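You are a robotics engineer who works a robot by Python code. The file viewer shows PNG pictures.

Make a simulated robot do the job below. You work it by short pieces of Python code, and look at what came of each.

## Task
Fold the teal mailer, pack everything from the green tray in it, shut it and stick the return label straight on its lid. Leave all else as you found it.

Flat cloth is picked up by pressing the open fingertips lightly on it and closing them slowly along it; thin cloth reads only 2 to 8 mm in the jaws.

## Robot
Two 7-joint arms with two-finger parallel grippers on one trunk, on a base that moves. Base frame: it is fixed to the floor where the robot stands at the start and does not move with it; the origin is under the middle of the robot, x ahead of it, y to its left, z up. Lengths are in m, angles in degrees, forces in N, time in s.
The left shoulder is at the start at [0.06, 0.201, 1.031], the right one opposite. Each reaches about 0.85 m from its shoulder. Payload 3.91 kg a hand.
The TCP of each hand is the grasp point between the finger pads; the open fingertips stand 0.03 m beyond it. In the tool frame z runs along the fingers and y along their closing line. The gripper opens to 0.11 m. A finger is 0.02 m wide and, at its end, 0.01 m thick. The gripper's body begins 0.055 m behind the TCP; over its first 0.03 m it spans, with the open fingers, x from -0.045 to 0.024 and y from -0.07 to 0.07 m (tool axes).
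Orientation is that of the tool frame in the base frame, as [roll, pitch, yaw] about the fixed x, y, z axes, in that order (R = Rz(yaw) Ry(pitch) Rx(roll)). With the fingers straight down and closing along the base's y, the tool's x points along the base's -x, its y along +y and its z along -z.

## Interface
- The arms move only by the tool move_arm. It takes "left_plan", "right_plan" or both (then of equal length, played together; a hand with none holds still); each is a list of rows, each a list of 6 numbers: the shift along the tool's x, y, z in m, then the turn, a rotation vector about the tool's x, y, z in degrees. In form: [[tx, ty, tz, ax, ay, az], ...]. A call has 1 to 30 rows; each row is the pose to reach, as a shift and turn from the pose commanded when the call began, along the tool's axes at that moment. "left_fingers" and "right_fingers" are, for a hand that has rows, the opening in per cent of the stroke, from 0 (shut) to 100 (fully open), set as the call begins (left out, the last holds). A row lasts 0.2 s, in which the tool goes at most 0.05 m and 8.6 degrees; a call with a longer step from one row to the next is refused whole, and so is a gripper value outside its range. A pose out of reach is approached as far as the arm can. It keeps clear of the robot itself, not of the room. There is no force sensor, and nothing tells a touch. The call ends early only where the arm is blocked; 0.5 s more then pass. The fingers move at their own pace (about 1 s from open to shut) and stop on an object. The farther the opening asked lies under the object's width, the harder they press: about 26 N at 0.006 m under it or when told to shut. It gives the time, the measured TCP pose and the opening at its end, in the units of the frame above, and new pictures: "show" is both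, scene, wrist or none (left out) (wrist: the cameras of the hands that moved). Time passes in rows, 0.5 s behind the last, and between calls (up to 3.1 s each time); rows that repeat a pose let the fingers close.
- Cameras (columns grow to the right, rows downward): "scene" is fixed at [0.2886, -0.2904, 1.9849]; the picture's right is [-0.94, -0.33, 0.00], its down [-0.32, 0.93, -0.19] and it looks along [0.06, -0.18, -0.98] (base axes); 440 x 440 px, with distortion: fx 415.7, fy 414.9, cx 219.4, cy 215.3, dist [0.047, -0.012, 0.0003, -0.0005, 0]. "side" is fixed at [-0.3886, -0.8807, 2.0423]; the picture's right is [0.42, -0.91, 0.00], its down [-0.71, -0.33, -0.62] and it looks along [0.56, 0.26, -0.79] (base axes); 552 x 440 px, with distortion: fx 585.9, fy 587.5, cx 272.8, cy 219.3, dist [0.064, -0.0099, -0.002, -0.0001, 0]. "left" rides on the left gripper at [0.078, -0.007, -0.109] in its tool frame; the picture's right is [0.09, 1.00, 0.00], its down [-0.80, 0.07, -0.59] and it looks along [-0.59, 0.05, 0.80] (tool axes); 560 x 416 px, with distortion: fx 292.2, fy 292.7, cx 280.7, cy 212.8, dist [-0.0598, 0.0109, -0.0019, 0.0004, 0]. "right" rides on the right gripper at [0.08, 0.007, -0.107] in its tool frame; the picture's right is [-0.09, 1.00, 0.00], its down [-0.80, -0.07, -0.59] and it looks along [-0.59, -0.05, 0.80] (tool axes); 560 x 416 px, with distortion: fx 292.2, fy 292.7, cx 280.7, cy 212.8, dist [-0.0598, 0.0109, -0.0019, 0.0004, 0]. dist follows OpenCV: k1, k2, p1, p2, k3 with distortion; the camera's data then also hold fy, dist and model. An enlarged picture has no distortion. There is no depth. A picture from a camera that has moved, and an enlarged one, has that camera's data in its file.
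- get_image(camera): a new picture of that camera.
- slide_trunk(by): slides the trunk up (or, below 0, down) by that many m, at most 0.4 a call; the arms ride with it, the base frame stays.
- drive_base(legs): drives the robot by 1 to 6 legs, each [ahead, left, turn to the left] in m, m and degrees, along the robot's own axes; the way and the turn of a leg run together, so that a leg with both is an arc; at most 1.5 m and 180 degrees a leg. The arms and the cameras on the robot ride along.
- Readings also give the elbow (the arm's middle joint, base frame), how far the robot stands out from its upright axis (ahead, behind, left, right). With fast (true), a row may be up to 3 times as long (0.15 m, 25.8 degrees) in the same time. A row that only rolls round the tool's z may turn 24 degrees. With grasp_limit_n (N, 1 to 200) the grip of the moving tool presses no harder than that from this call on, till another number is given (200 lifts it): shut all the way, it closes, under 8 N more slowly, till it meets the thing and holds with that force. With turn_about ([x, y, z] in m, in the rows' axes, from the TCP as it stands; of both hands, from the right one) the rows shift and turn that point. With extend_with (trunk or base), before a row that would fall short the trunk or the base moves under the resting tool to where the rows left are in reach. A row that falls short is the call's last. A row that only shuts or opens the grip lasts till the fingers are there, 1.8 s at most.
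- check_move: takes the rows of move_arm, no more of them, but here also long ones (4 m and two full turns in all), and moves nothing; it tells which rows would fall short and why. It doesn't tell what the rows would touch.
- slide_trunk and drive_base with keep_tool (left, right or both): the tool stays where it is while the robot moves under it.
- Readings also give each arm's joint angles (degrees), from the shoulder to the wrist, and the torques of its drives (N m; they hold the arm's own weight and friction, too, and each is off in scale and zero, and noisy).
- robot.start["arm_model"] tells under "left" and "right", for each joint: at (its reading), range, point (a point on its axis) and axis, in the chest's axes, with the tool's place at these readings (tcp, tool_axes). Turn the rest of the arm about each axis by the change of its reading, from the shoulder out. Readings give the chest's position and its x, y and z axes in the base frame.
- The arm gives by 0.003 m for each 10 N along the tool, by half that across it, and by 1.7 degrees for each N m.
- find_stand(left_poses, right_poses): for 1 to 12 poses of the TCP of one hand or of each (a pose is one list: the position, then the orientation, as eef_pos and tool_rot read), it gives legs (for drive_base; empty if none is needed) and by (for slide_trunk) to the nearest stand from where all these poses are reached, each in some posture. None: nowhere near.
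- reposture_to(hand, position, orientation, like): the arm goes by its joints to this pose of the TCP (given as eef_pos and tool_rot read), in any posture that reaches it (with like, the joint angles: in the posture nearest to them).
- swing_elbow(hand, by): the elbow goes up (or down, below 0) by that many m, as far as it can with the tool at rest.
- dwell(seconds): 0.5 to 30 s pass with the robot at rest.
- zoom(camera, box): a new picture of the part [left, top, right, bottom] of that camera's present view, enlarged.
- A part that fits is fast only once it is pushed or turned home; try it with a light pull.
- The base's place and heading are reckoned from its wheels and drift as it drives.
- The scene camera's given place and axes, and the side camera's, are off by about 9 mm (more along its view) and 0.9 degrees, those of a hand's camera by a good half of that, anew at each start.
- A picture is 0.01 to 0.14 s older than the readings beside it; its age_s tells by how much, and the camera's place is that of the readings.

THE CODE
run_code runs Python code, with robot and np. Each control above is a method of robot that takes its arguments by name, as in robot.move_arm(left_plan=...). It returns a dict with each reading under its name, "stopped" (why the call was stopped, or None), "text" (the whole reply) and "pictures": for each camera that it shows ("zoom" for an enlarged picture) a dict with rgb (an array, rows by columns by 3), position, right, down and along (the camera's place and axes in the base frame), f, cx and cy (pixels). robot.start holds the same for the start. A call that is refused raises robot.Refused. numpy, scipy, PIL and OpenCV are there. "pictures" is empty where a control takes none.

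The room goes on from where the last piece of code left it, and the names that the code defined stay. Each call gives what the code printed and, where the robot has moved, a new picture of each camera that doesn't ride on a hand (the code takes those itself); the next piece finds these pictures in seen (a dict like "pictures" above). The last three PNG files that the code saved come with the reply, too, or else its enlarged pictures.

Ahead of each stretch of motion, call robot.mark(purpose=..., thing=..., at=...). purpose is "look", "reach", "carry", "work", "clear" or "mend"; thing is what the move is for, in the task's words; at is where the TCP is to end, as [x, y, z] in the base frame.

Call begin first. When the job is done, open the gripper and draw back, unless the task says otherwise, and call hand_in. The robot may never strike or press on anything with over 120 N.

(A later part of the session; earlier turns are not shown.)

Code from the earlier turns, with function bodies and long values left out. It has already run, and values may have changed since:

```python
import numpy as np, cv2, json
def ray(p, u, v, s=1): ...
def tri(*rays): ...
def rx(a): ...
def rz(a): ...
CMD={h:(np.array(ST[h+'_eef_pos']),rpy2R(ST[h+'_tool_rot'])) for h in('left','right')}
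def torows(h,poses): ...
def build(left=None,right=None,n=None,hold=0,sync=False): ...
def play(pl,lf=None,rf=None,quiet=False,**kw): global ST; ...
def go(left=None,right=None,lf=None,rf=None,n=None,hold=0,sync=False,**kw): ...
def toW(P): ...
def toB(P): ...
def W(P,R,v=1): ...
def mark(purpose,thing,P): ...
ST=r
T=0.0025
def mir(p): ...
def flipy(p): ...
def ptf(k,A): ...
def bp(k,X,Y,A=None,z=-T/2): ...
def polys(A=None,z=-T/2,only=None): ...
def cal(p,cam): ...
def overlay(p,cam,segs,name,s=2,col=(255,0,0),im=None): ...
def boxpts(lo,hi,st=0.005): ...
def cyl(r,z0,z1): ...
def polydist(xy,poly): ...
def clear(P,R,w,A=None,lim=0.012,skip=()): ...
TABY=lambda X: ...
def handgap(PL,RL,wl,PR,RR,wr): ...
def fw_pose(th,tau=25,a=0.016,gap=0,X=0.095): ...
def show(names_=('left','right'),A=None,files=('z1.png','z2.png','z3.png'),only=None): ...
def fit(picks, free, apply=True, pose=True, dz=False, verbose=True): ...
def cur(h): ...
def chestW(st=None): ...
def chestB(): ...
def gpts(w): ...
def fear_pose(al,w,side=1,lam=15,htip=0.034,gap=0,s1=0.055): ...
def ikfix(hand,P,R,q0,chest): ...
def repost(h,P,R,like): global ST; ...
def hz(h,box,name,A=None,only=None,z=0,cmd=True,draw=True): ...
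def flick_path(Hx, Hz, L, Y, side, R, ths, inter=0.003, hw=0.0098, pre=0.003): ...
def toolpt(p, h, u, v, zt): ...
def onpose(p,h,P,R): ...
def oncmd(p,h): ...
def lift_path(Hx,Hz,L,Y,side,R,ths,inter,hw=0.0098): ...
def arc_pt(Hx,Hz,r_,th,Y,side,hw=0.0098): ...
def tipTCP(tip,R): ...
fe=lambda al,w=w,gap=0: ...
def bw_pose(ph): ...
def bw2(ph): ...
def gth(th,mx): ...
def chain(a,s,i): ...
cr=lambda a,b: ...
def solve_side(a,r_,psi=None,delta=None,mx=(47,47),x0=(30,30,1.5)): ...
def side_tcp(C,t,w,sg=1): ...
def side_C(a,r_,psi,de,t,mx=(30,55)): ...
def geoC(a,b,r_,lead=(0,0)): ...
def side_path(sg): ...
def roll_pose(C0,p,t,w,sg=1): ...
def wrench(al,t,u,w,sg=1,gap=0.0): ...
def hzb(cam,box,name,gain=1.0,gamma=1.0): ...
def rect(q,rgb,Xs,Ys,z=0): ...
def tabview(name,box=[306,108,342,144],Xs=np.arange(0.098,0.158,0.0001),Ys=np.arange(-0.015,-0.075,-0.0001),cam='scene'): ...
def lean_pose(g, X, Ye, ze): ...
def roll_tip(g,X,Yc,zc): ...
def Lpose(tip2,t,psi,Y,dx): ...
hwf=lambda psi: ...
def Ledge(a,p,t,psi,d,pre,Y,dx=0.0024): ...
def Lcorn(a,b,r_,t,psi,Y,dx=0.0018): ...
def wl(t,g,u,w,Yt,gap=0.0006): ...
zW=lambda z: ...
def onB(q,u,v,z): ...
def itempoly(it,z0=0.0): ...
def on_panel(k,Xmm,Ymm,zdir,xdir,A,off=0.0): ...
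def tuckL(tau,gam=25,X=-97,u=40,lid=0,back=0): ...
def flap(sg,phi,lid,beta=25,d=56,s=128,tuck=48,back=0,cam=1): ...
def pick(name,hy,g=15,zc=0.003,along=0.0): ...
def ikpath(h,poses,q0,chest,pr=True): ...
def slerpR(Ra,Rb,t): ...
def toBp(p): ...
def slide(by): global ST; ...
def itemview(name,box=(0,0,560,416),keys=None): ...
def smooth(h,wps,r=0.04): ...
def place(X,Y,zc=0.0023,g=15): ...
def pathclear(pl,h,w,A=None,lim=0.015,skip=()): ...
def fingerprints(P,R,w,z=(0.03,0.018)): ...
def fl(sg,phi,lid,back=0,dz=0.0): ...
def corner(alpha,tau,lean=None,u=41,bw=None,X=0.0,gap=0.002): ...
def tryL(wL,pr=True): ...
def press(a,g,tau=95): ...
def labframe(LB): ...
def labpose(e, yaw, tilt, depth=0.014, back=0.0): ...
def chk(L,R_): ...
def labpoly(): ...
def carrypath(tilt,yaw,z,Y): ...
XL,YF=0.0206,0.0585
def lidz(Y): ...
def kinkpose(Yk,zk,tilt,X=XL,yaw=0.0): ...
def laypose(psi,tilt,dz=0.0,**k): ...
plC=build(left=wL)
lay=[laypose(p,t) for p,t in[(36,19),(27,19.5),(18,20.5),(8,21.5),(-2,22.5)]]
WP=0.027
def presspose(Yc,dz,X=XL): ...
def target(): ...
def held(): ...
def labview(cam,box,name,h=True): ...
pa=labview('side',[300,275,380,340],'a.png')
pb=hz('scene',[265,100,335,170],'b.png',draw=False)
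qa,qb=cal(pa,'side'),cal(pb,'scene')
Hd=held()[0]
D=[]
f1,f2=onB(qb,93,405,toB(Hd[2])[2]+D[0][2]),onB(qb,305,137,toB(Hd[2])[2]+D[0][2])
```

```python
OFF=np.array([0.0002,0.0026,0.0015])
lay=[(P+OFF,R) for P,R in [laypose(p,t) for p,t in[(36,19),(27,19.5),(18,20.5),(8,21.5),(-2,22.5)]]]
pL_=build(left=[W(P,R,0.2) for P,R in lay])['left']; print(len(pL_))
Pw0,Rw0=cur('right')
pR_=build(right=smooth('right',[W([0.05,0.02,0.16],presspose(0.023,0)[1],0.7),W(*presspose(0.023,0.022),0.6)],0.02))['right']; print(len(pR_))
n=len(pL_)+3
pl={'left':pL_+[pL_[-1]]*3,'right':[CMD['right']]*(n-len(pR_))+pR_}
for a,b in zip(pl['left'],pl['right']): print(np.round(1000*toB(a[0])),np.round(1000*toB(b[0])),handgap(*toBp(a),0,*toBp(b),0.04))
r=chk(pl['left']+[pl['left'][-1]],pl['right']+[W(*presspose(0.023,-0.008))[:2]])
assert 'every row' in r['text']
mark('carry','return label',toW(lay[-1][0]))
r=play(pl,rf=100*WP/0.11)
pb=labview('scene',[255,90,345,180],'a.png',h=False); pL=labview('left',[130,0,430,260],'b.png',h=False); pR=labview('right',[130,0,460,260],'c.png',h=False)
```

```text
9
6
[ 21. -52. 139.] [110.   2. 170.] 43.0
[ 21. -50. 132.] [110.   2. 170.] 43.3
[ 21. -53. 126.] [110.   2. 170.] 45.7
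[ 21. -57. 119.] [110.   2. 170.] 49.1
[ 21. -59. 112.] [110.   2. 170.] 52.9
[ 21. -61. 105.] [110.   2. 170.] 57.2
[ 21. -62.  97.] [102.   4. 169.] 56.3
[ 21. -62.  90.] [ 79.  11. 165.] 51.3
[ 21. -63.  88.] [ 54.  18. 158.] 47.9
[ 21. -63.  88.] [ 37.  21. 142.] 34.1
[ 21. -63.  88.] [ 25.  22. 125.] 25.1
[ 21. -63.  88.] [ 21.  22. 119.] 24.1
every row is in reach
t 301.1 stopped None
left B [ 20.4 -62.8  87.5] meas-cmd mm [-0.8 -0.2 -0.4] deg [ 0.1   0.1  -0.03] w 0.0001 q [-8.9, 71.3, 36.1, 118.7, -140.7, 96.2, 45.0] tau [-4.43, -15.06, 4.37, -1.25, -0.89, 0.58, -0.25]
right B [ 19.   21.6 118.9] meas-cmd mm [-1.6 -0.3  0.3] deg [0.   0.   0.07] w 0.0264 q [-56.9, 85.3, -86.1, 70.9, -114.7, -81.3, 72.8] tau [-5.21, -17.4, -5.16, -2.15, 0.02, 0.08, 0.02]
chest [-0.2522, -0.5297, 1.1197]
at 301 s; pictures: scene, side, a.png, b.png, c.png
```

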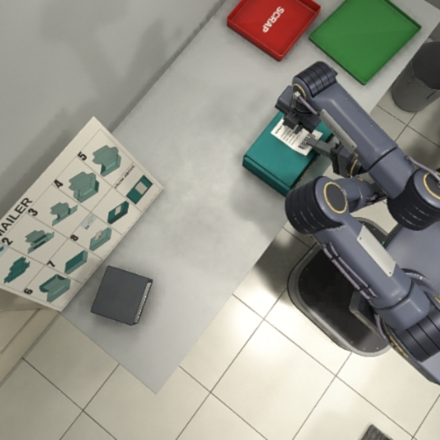

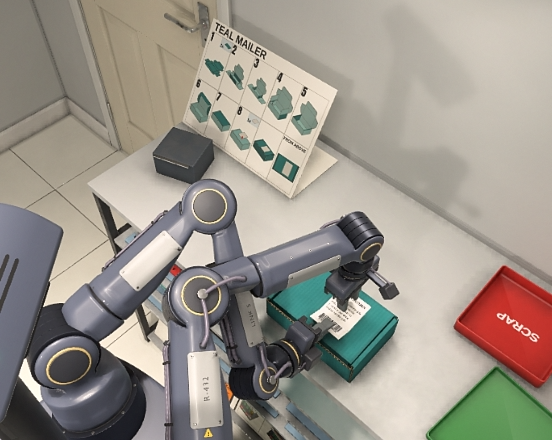

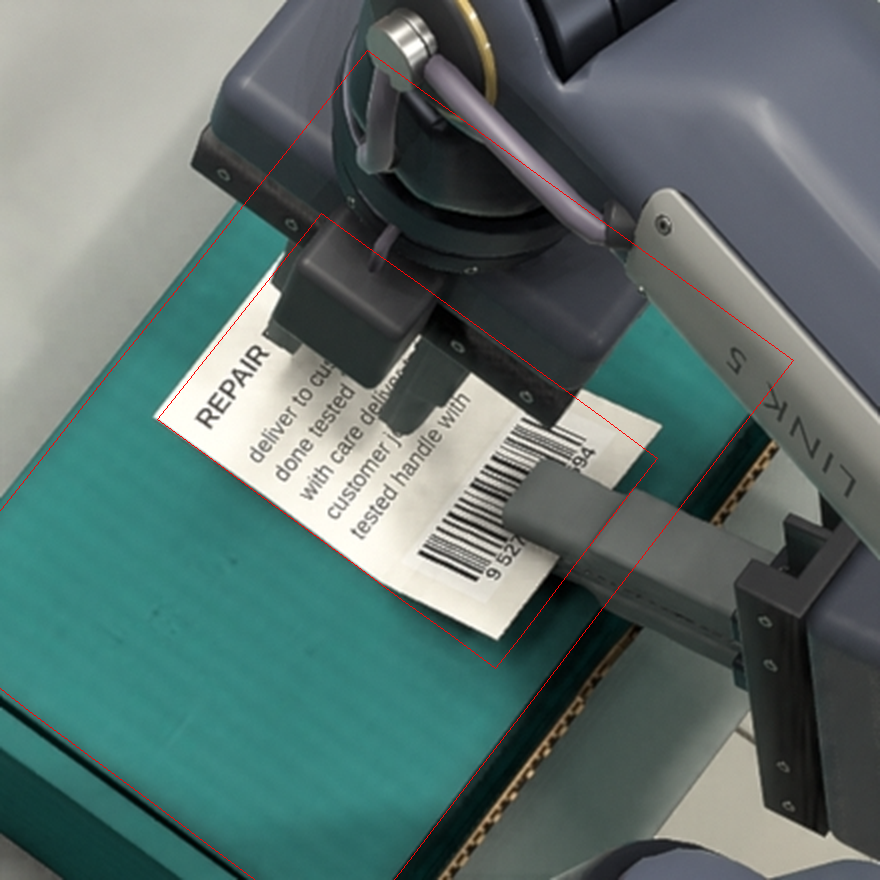

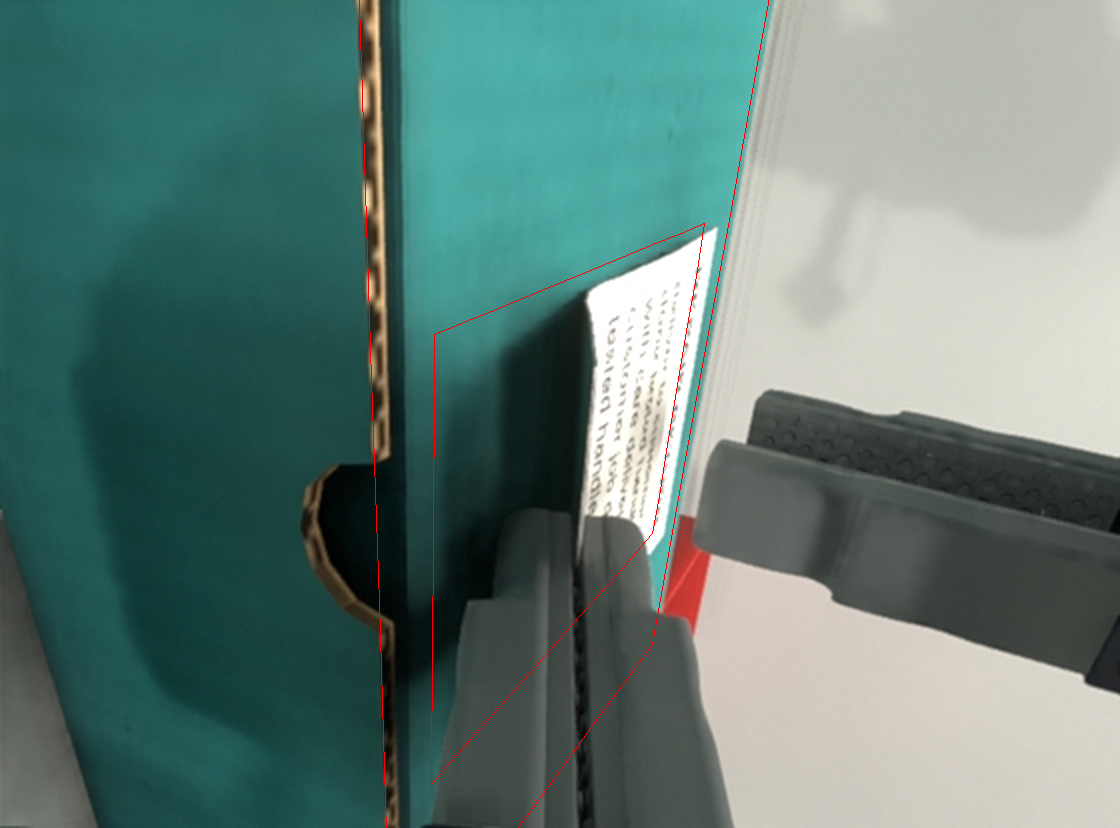

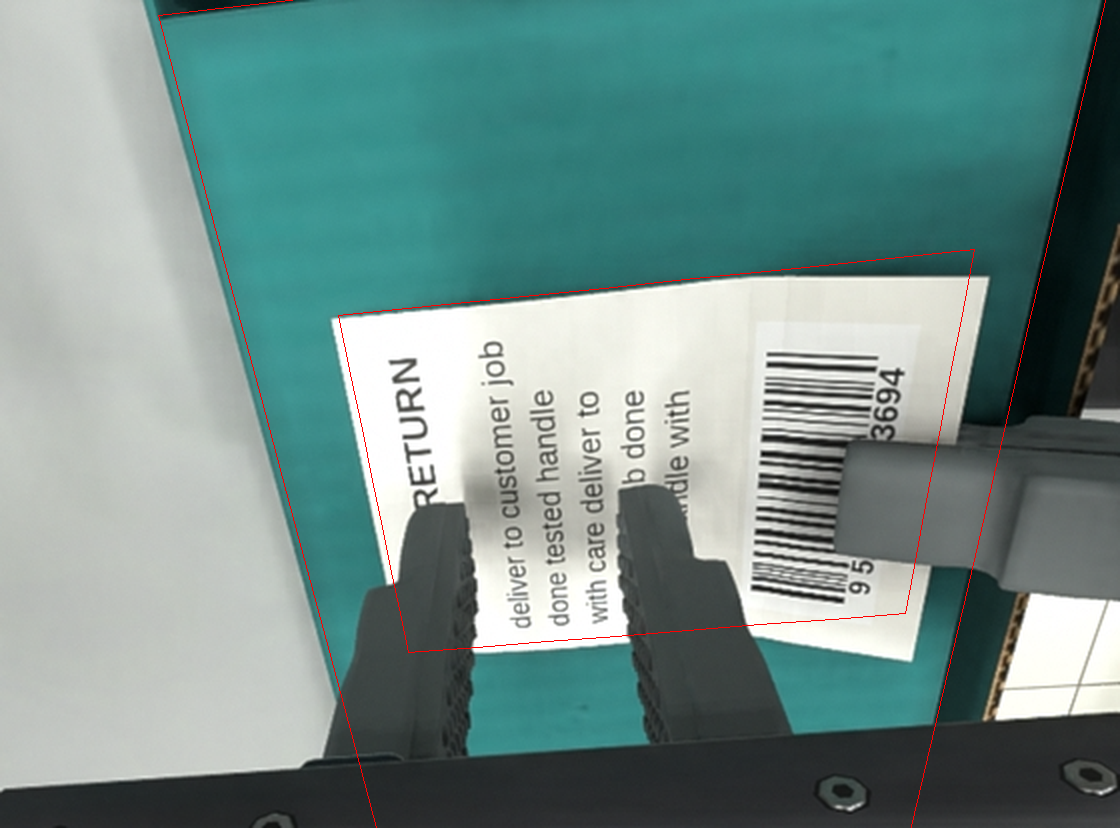

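```python
Pp,Rp=presspose(0.0228,-0.008,X=XL+0.001)
mark('work','return label',toW(Pp))
r=go(right=[W(Pp,Rp)],n=5,hold=1)
pR=labview('right',[130,0,460,260],'a.png',h=False)
P0,R0=cur('left')
wL=smooth('left',[W(P0-0.04*R0[:,2]+[0,0,0.003],R0,0.5),W(P0+[-0.10,-0.04,0.07],rz(12)@rx(-10)@R0)],0.015)
plL=build(left=wL); pathclear(plL,'left',0.008,lim=0.012)
r=robot.check_move(left_plan=torows('left',plL['left'])); print(r['text'])
```

```text
t 302.4 stopped None
left B [ 21.7 -62.1  86.4] meas-cmd mm [ 0.5  0.5 -1.5] deg [-0.6  -0.    0.07] w 0.0001 q [-8.6, 71.3, 36.2, 118.5, -140.6, 95.5, 44.8] tau [-4.8, -15.82, 4.87, -1.25, -1.04, 0.78, -0.32]
right B [21.5 23.5 97.9] meas-cmd mm [-0.1  1.7  9.3] deg [0.   0.   0.07] w 0.0264 q [-56.2, 86.9, -84.6, 71.6, -113.6, -79.1, 72.1] tau [-0.5, -7.01, 0.96, -0.08, 0.21, 0.45, 0.09]
chest [-0.2549, -0.5284, 1.1199]
[ 21. -69.  91.] {('fm', 'fw'): 9.1, ('fm', 'lid'): 3.7, ('fm', 'tuck'): 10.5}
[ 21. -86.  99.] {}
[   4. -100.  115.] {}
[ -33. -101.  134.] {}
[ -67. -102.  152.] {}
[ -79. -103.  158.] {}
left hand would fall short: row 5, 6 (row 5: the arm would meet the other arm; short by 0.036 m and 5.0 degrees; the last pose is in reach with the trunk moved by -0.25 m; with extend_with the robot looks for a place from which the rows are in reach)
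at 302 s; pictures: scene, side, a.png
```

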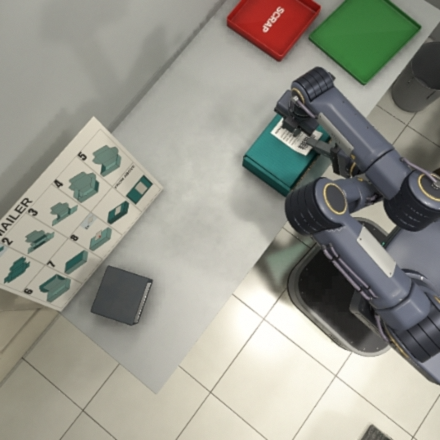

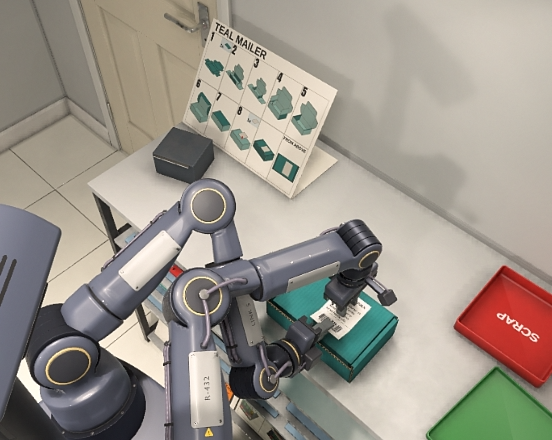

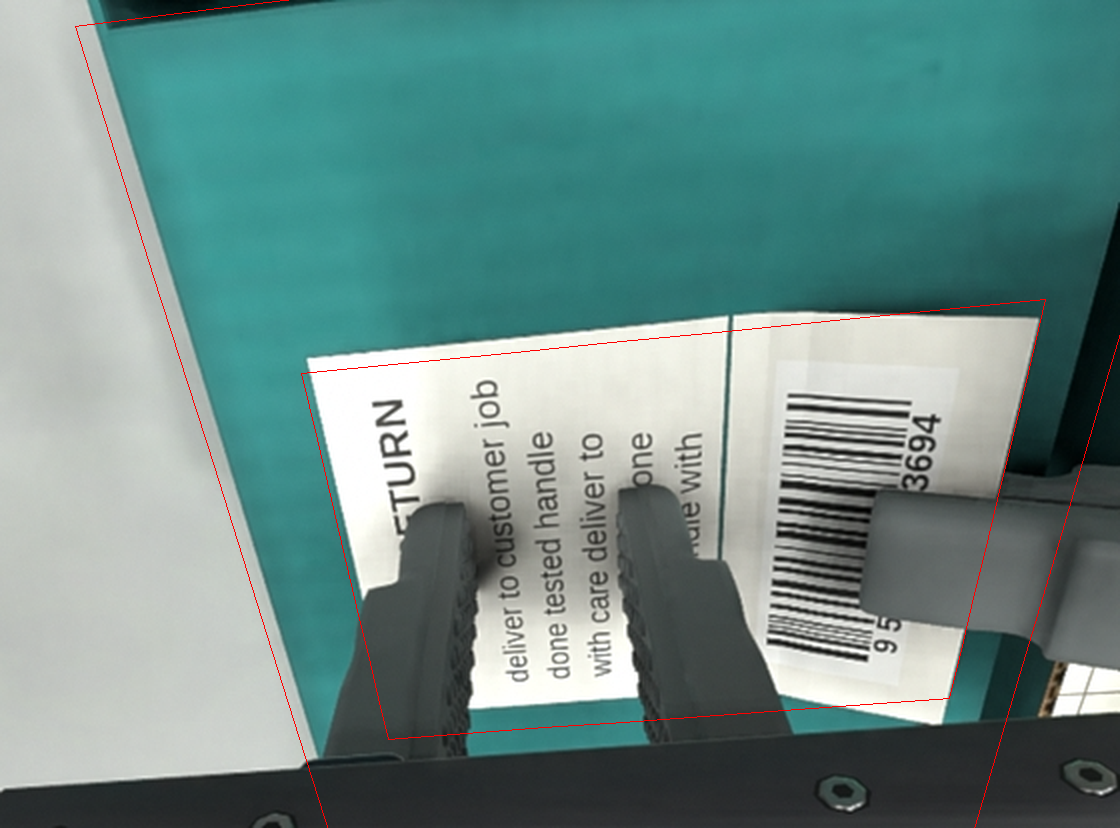

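```python
p=hzb('right',[310,80,400,170],'a.png')
p=hzb('left',[260,50,350,140],'b.png',gain=0.8)
P2,R2=presspose(-0.0145,-0.008,X=XL+0.001); P2u,_=presspose(-0.0145,0.018,X=XL+0.001); P1u,_=presspose(0.0228,0.018,X=XL+0.001)
for d,yaw,tl in[((-0.10,-0.035,0.025),10,0),((-0.14,-0.02,0.04),15,8),((-0.16,0.0,0.06),20,12),((-0.05,-0.04,0.018),0,0)]:
    wL=smooth('left',[W(P0-0.038*R0[:,2]+[0,0,0.003],R0,0.5),W(P0+d,rz(yaw)@rx(-tl)@R0)],0.012)
    L=build(left=wL)['left']; print(d,yaw,tl,len(L)); chk(L+[L[-1]]*3,[CMD['right']]*len(L)+[W(P1u,R2)[:2],W(P2u,R2)[:2],W(P2,R2)[:2]])
```

```text
(-0.1, -0.035, 0.025) 10 0 6
every row is in reach
(-0.14, -0.02, 0.04) 15 8 7
every row is in reach
(-0.16, 0.0, 0.06) 20 12 8
left hand would fall short: row 7, 8 (row 7: the arm would meet the other arm; short by 0.008 m and 1.0 degrees; the last pose is in reach with the trunk moved by -0.2 m; with extend_with the robot looks for a place from which the rows are in reach)
(-0.05, -0.04, 0.018) 0 0 5
every row is in reach
at 302 s; pictures: scene, side, a.png, b.png
```

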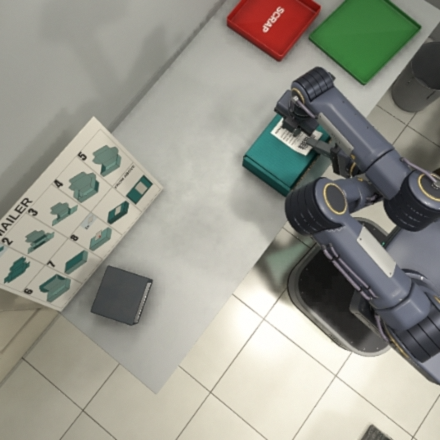

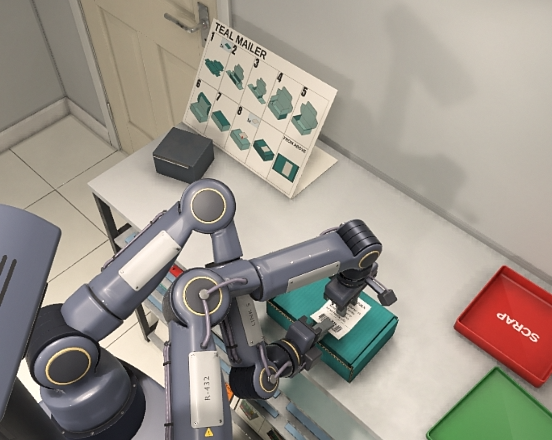

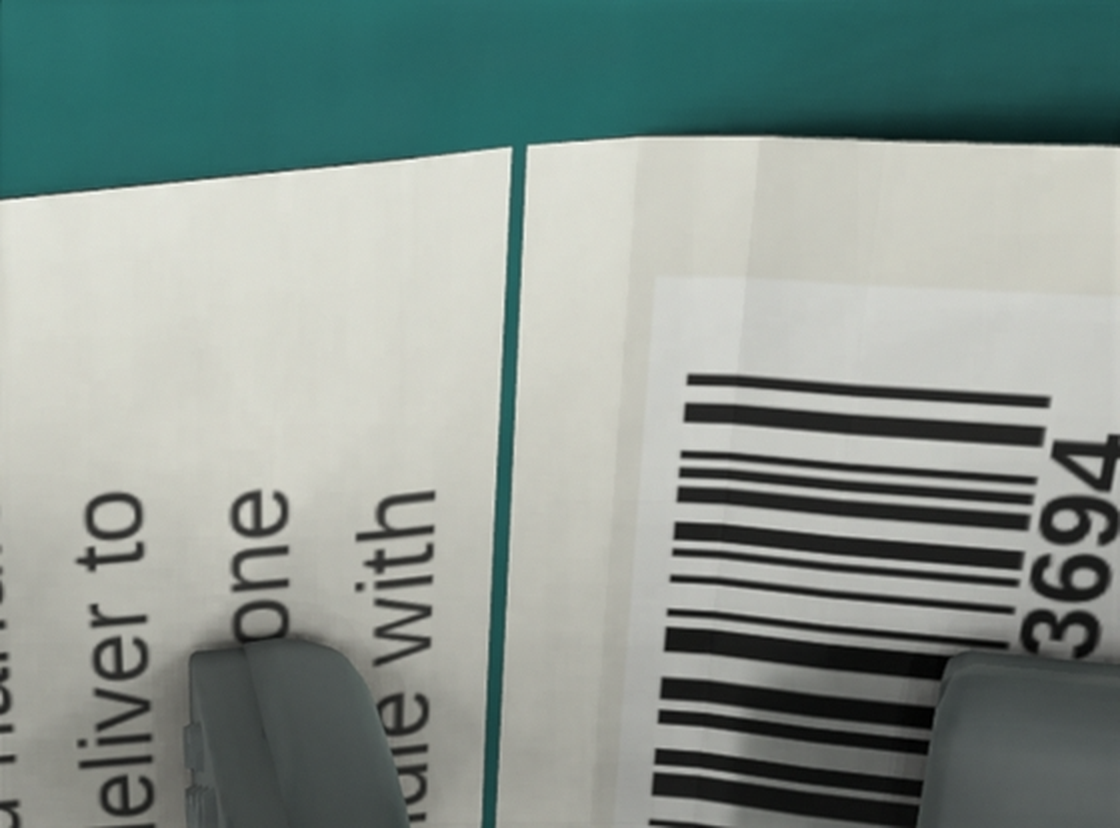

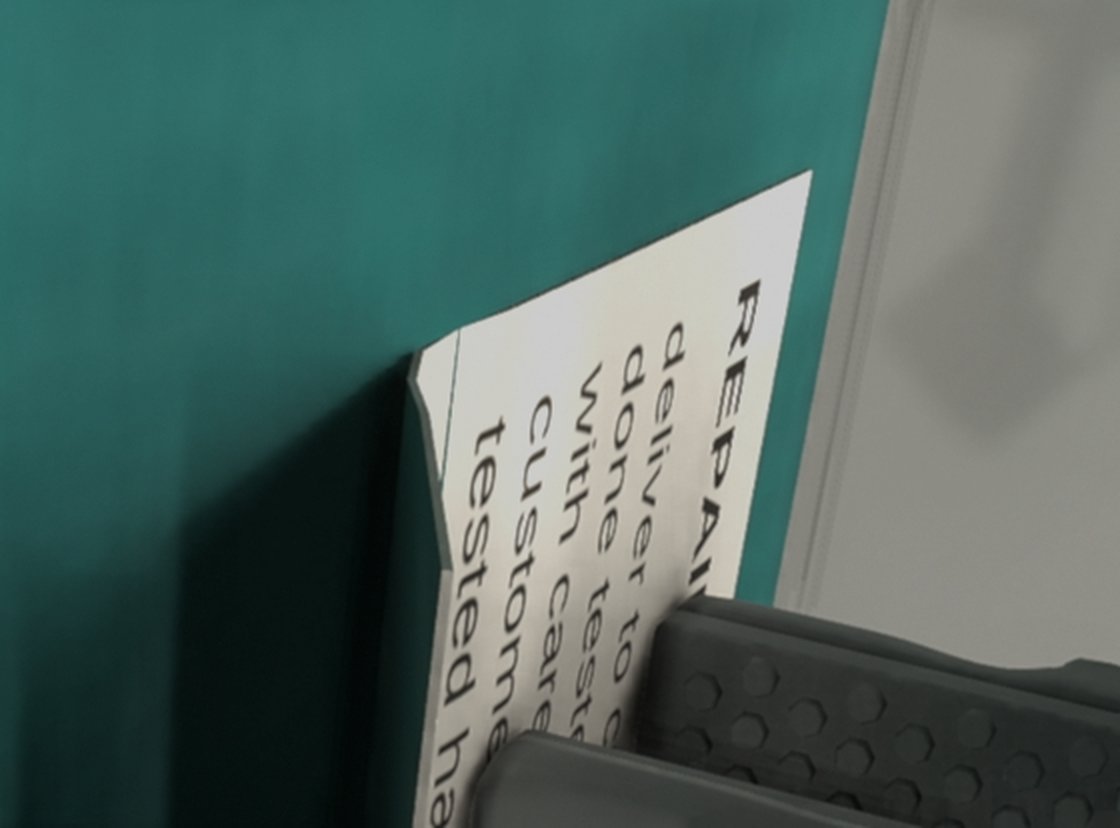

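```python
d,yaw,tl=(-0.14,-0.02,0.04),15,8
mark('clear','return label',toW(P0+d))
r=play({'left':[W(P0+[0,0,0.001],R0)[:2],W(P0+[0,0,0.002],R0)[:2],W(P0+[0,0,0.003],R0)[:2]]},lf=100*0.008/0.11,quiet=True); print(r['left_grip_width'])
assert r['left_grip_width']>0.005
wL=smooth('left',[W(P0-0.038*R0[:,2]+[0,0,0.003],R0,0.4),W(P0+d,rz(yaw)@rx(-tl)@R0)],0.012)
pl=build(left=wL); r=robot.check_move(left_plan=torows('left',pl['left'])); print(r['text'])
assert 'every row' in r['text']
r=play(pl)
pR=hz('right',[130,0,460,260],'a.png',draw=False); pL=hz('left',[130,0,430,300],'b.png',draw=False); pb=labview('scene',[255,90,345,180],'c.png',h=False)
```

```text
0.0078
every row is in reach
t 305.7 stopped None
left B [-120.1  -83.3  126.6] meas-cmd mm [-1.3 -0.7 -1.3] deg [-0.22  0.05 -0.13] w 0.0081 q [9.1, 54.6, 46.2, 133.8, -126.0, 95.5, 46.0] tau [-4.2, -12.55, 3.44, -1.46, -0.72, 0.71, -0.2]
right B [21.6 23.9 97.8] meas-cmd mm [-0.   2.2  9.2] deg [0.   0.   0.07] w 0.0264 q [-56.0, 87.0, -84.5, 71.3, -113.5, -79.0, 72.2] tau [-1.42, -7.74, 0.71, 0.25, 0.12, 0.3, 0.07]
chest [-0.2545, -0.5285, 1.1216]
at 306 s; pictures: scene, side, a.png, b.png, c.png
```

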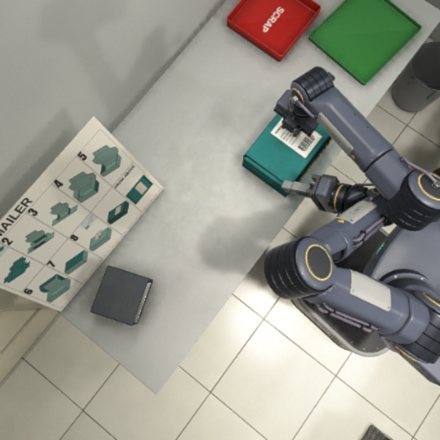

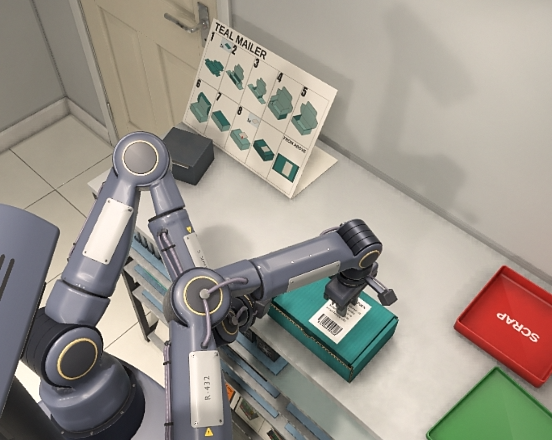

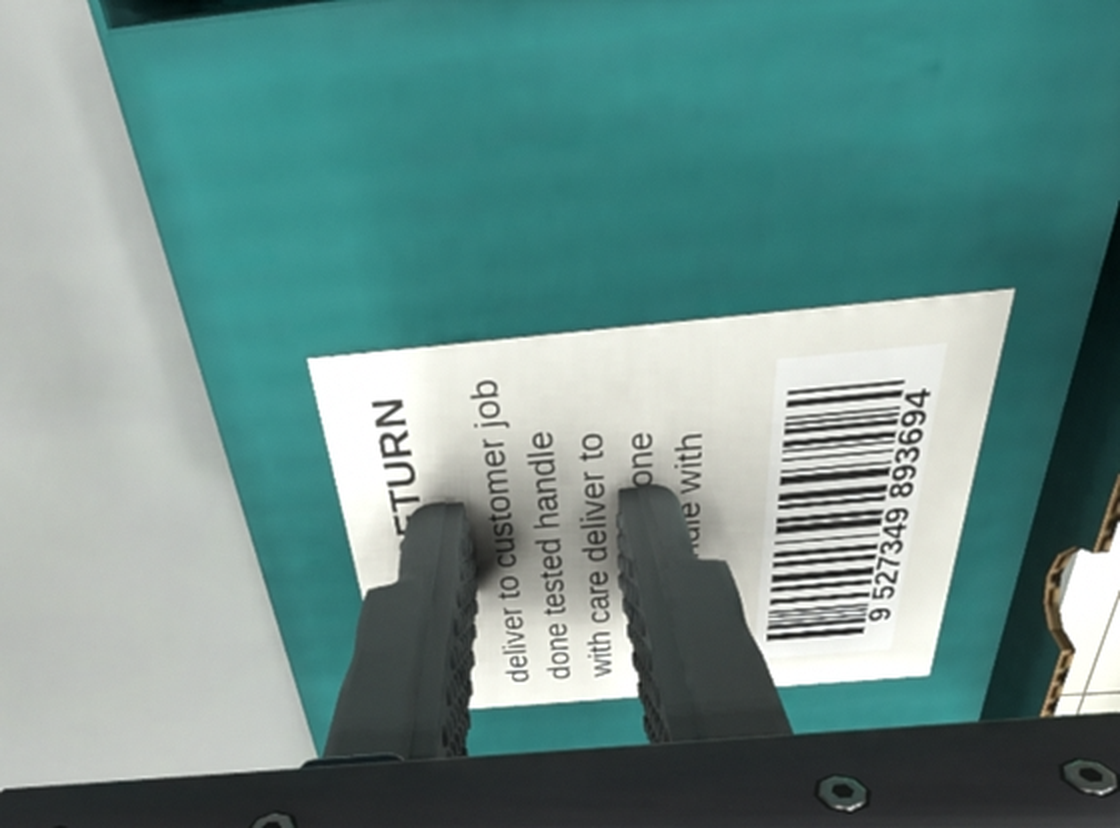

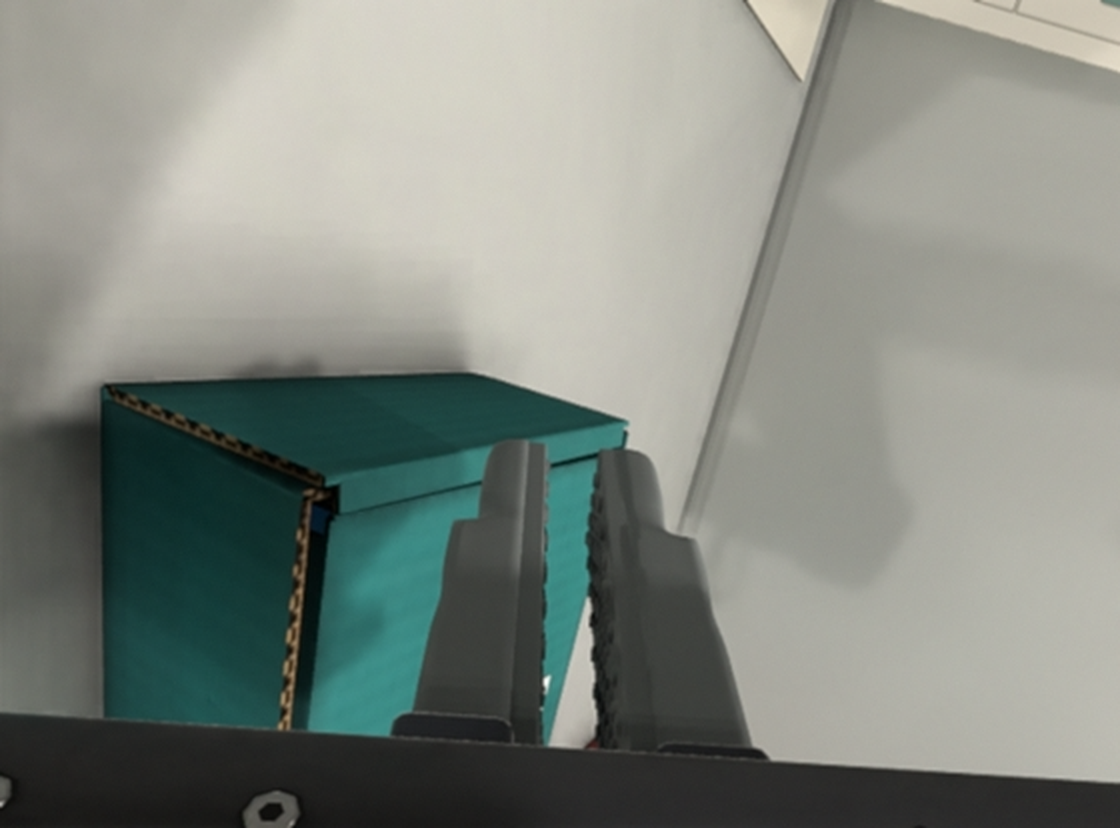

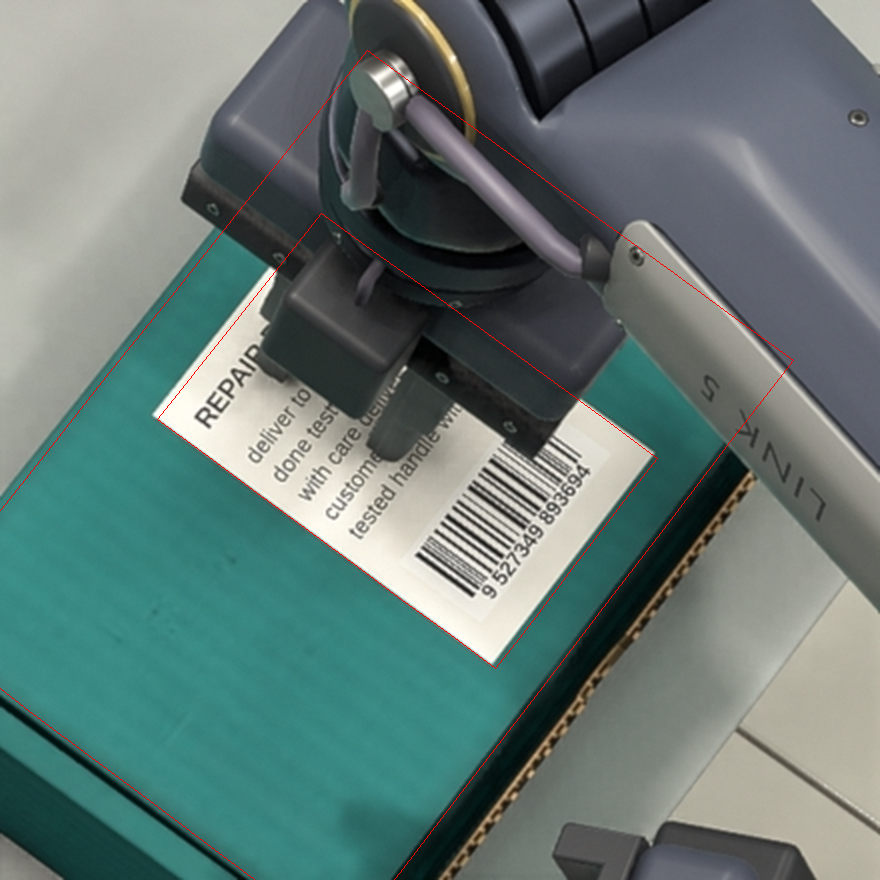

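```python
Yc=0.0025
up=lambda X: presspose(Yc,0.016,X=X); dn=lambda X: presspose(Yc,-0.0085,X=X)
Xa,Xb=XL-0.021,XL+0.023
mark('work','return label',toW(dn(Xa)[0]))
pl1=build(right=smooth('right',[W(*presspose(0.0228,0.014,X=XL+0.001),0.6),W(*presspose(0.012,0.02,X=XL-0.008),0.6)],0.006))
r=robot.check_move(right_plan=torows('right',pl1['right']+[W(*p)[:2] for p in(up(Xa),dn(Xa),up(Xa),up(Xb),dn(Xb))])); print(r['text'])
assert 'every row' in r['text']
r=play(pl1,quiet=True)
pl2=build(right=[W(*up(Xa),0.25),W(*dn(Xa),0.2)],n=8,hold=1)
r=play(pl2,rf=100*0.066/0.11)
pR=hz('right',[130,0,460,260],'a.png',draw=False)
mark('work','return label',toW(dn(Xb)[0]))
r=go(right=smooth('right',[W(*up(Xa),0.4),W(*up(Xb),0.6),W(*dn(Xb),0.25)],0.008),hold=1)
pR=hz('right',[130,0,460,260],'b.png',draw=False)
```

```text
every row is in reach
t 308.5 stopped None
left B [-119.1  -83.7  127.6] meas-cmd mm [-0.3 -1.1 -0.3] deg [-0.22  0.05 -0.13] w 0.0081 q [9.0, 54.7, 46.1, 133.8, -126.0, 95.7, 46.1] tau [-3.52, -12.2, 3.46, -1.71, -0.74, 0.52, -0.27]
right B [-0.4  1.3 98.2] meas-cmd mm [ 0.  -0.2 10.8] deg [-0.2  -0.2  -0.13] w 0.0665 q [-60.5, 87.3, -83.7, 75.0, -113.5, -78.3, 73.5] tau [-0.84, -7.62, 1.1, -0.33, 0.27, 0.31, 0.0]
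chest [-0.2558, -0.5281, 1.1212]
t 310.2 stopped None
left B [-119.1  -83.8  127.8] meas-cmd mm [-0.3 -1.3 -0.1] deg [-0.12  0.07 -0.13] w 0.0081 q [9.0, 54.6, 46.1, 133.8, -126.0, 95.7, 46.1] tau [-3.42, -12.22, 3.36, -1.74, -0.77, 0.56, -0.28]
right B [43.6  1.  98.2] meas-cmd mm [-0.  -0.4 10.8] deg [-0.2  -0.1  -0.13] w 0.0666 q [-57.8, 85.1, -83.9, 78.8, -114.4, -76.6, 67.2] tau [-0.49, -7.76, 0.93, -0.03, 0.06, 0.37, 0.04]
chest [-0.2558, -0.528, 1.1214]
at 310 s; pictures: scene, side, a.png, b.png
```

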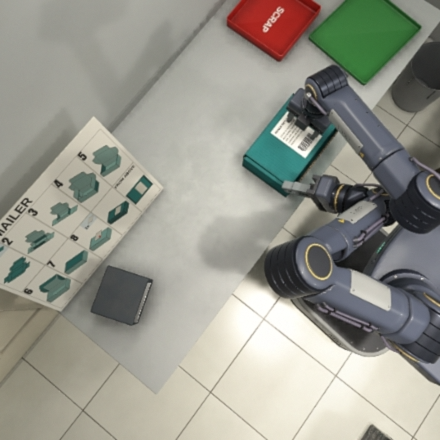

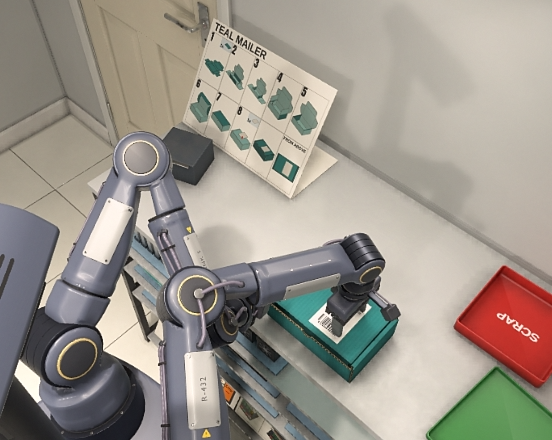

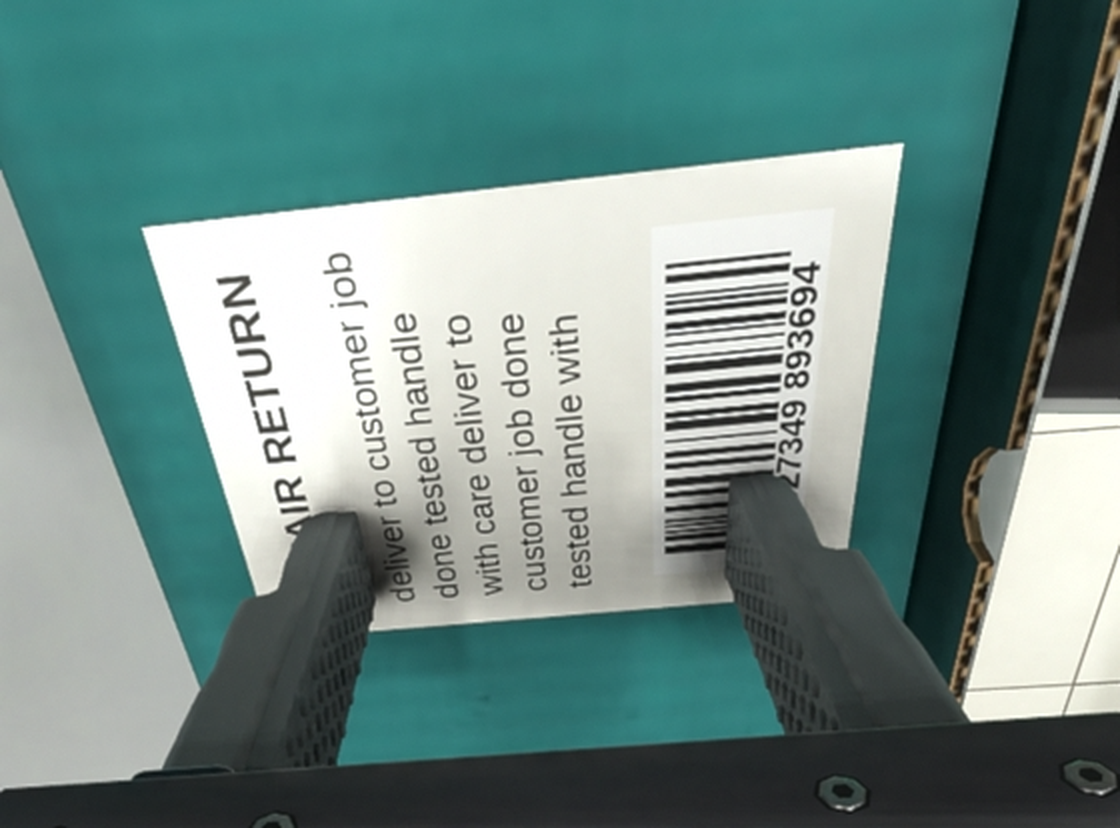

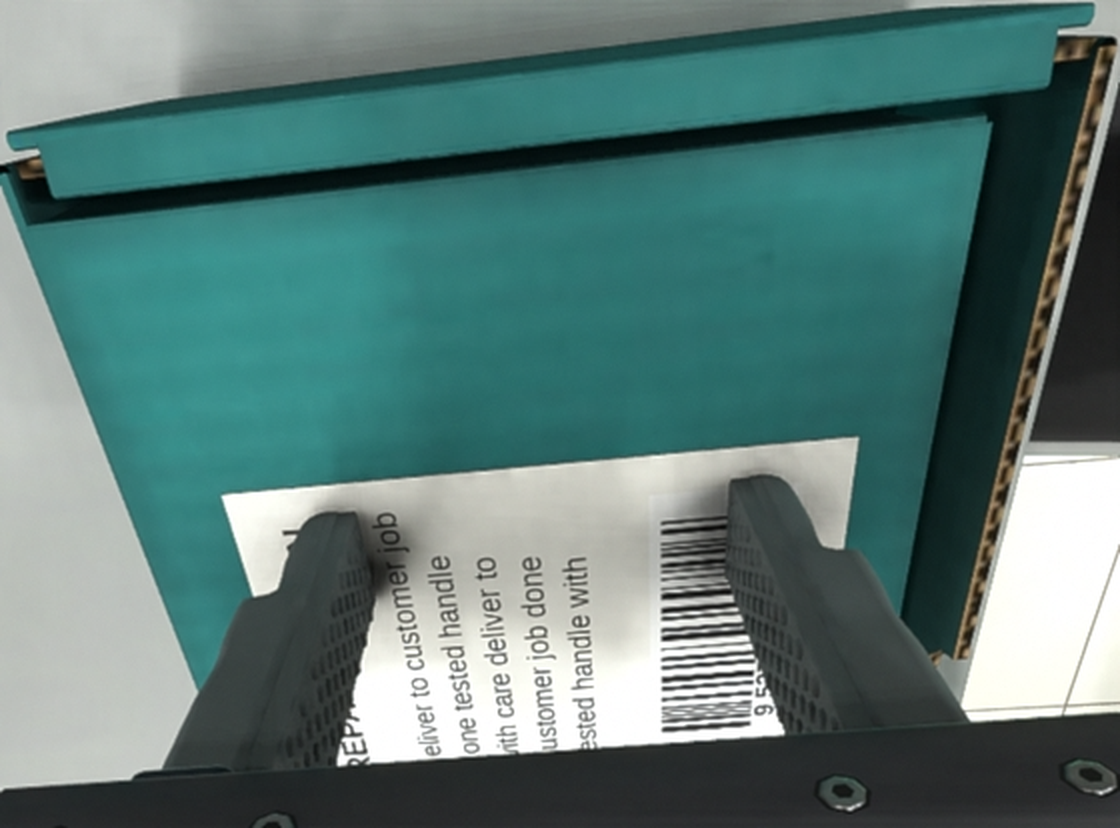

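```python
Pr0,Rr0=cur('right'); Pl0,Rl0=cur('left')
wR=smooth('right',[W(Pr0+[0,0,0.055],Rr0,0.7),W([0.20,-0.03,0.22],Rr0)],0.02)
ok=None
for d,yaw,tl in[((-0.10,0.0,0.055),8,8),((-0.09,0.0,0.04),8,5),((-0.08,-0.005,0.03),8,0)]:
    wL=[W(Pl0+d,rz(yaw)@rx(-tl)@Rl0,0.6)]
    pl=build(left=wL,right=wR); r=chk(pl['left'],pl['right'])
    if 'every row' in r['text']: ok=pl; break
assert ok
print({k:float(v) for k,v in clear(Pl0,Rl0,0.06,lim=0.03).items()})
pathclear(ok,'left',0.06,lim=0.03)
assert not clear(Pl0,Rl0,0.06,lim=0.006)
mark('clear','teal mailer',ok['right'][-1][0])
r=play(ok,lf=55)
pb=hz('scene',[235,85,345,200],'a.png',draw=False); pa=hz('side',[255,240,410,390],'b.png',draw=False); pR=hz('right',[0,0,560,416],'c.png',draw=False)
```

```text
every row is in reach
{('fm', 'fw'): 11.9, ('fm', 'lid'): 18.3, ('fm', 'tuck'): 21.1, ('fm', 'dL'): 21.7, ('fm', 'eFL'): 13.9, ('fm', 'oL'): 11.2, ('fm', 'sL'): 9.8, ('fm', 'iL'): 10.9}
[-124.  -83.  131.] {('fm', 'fw'): 15.0, ('fm', 'lid'): 22.8, ('fm', 'tuck'): 26.2, ('fm', 'dL'): 25.6, ('fm', 'eFL'): 16.7, ('fm', 'oL'): 14.0, ('fm', 'sL'): 13.0, ('fm', 'iL'): 14.8}
[-138.  -83.  138.] {('fm', 'fw'): 27.8, ('fm', 'eFL'): 28.9, ('fm', 'oL'): 25.3, ('fm', 'sL'): 25.1, ('fm', 'iL'): 29.1}
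[-153.  -83.  147.] {}
[-169.  -83.  155.] {}
[-184.  -83.  164.] {}
[-200.  -83.  172.] {}
[-214.  -83.  180.] {}
[-219.  -83.  183.] {}
t 312.2 stopped None
left B [-219.2  -83.2  182.5] meas-cmd mm [-0.4 -0.7 -0.4] deg [ 0.05 -0.05  0.01] w 0.06 q [30.8, 29.5, 59.0, 135.6, -108.6, 76.3, 30.8] tau [-3.16, -10.0, 2.94, -3.63, -0.85, 0.51, -0.19]
right B [199.1 -29.9 220.6] meas-cmd mm [-0.9  0.1  0.6] deg [0.1  0.2  0.07] w 0.0666 q [-51.3, 67.3, -95.5, 82.9, -127.1, -84.8, 50.1] tau [-4.72, -12.43, -4.56, -3.73, -0.04, 0.07, 0.06]
chest [-0.2535, -0.5291, 1.1205]
at 312 s; pictures: scene, side, a.png, b.png, c.png
```

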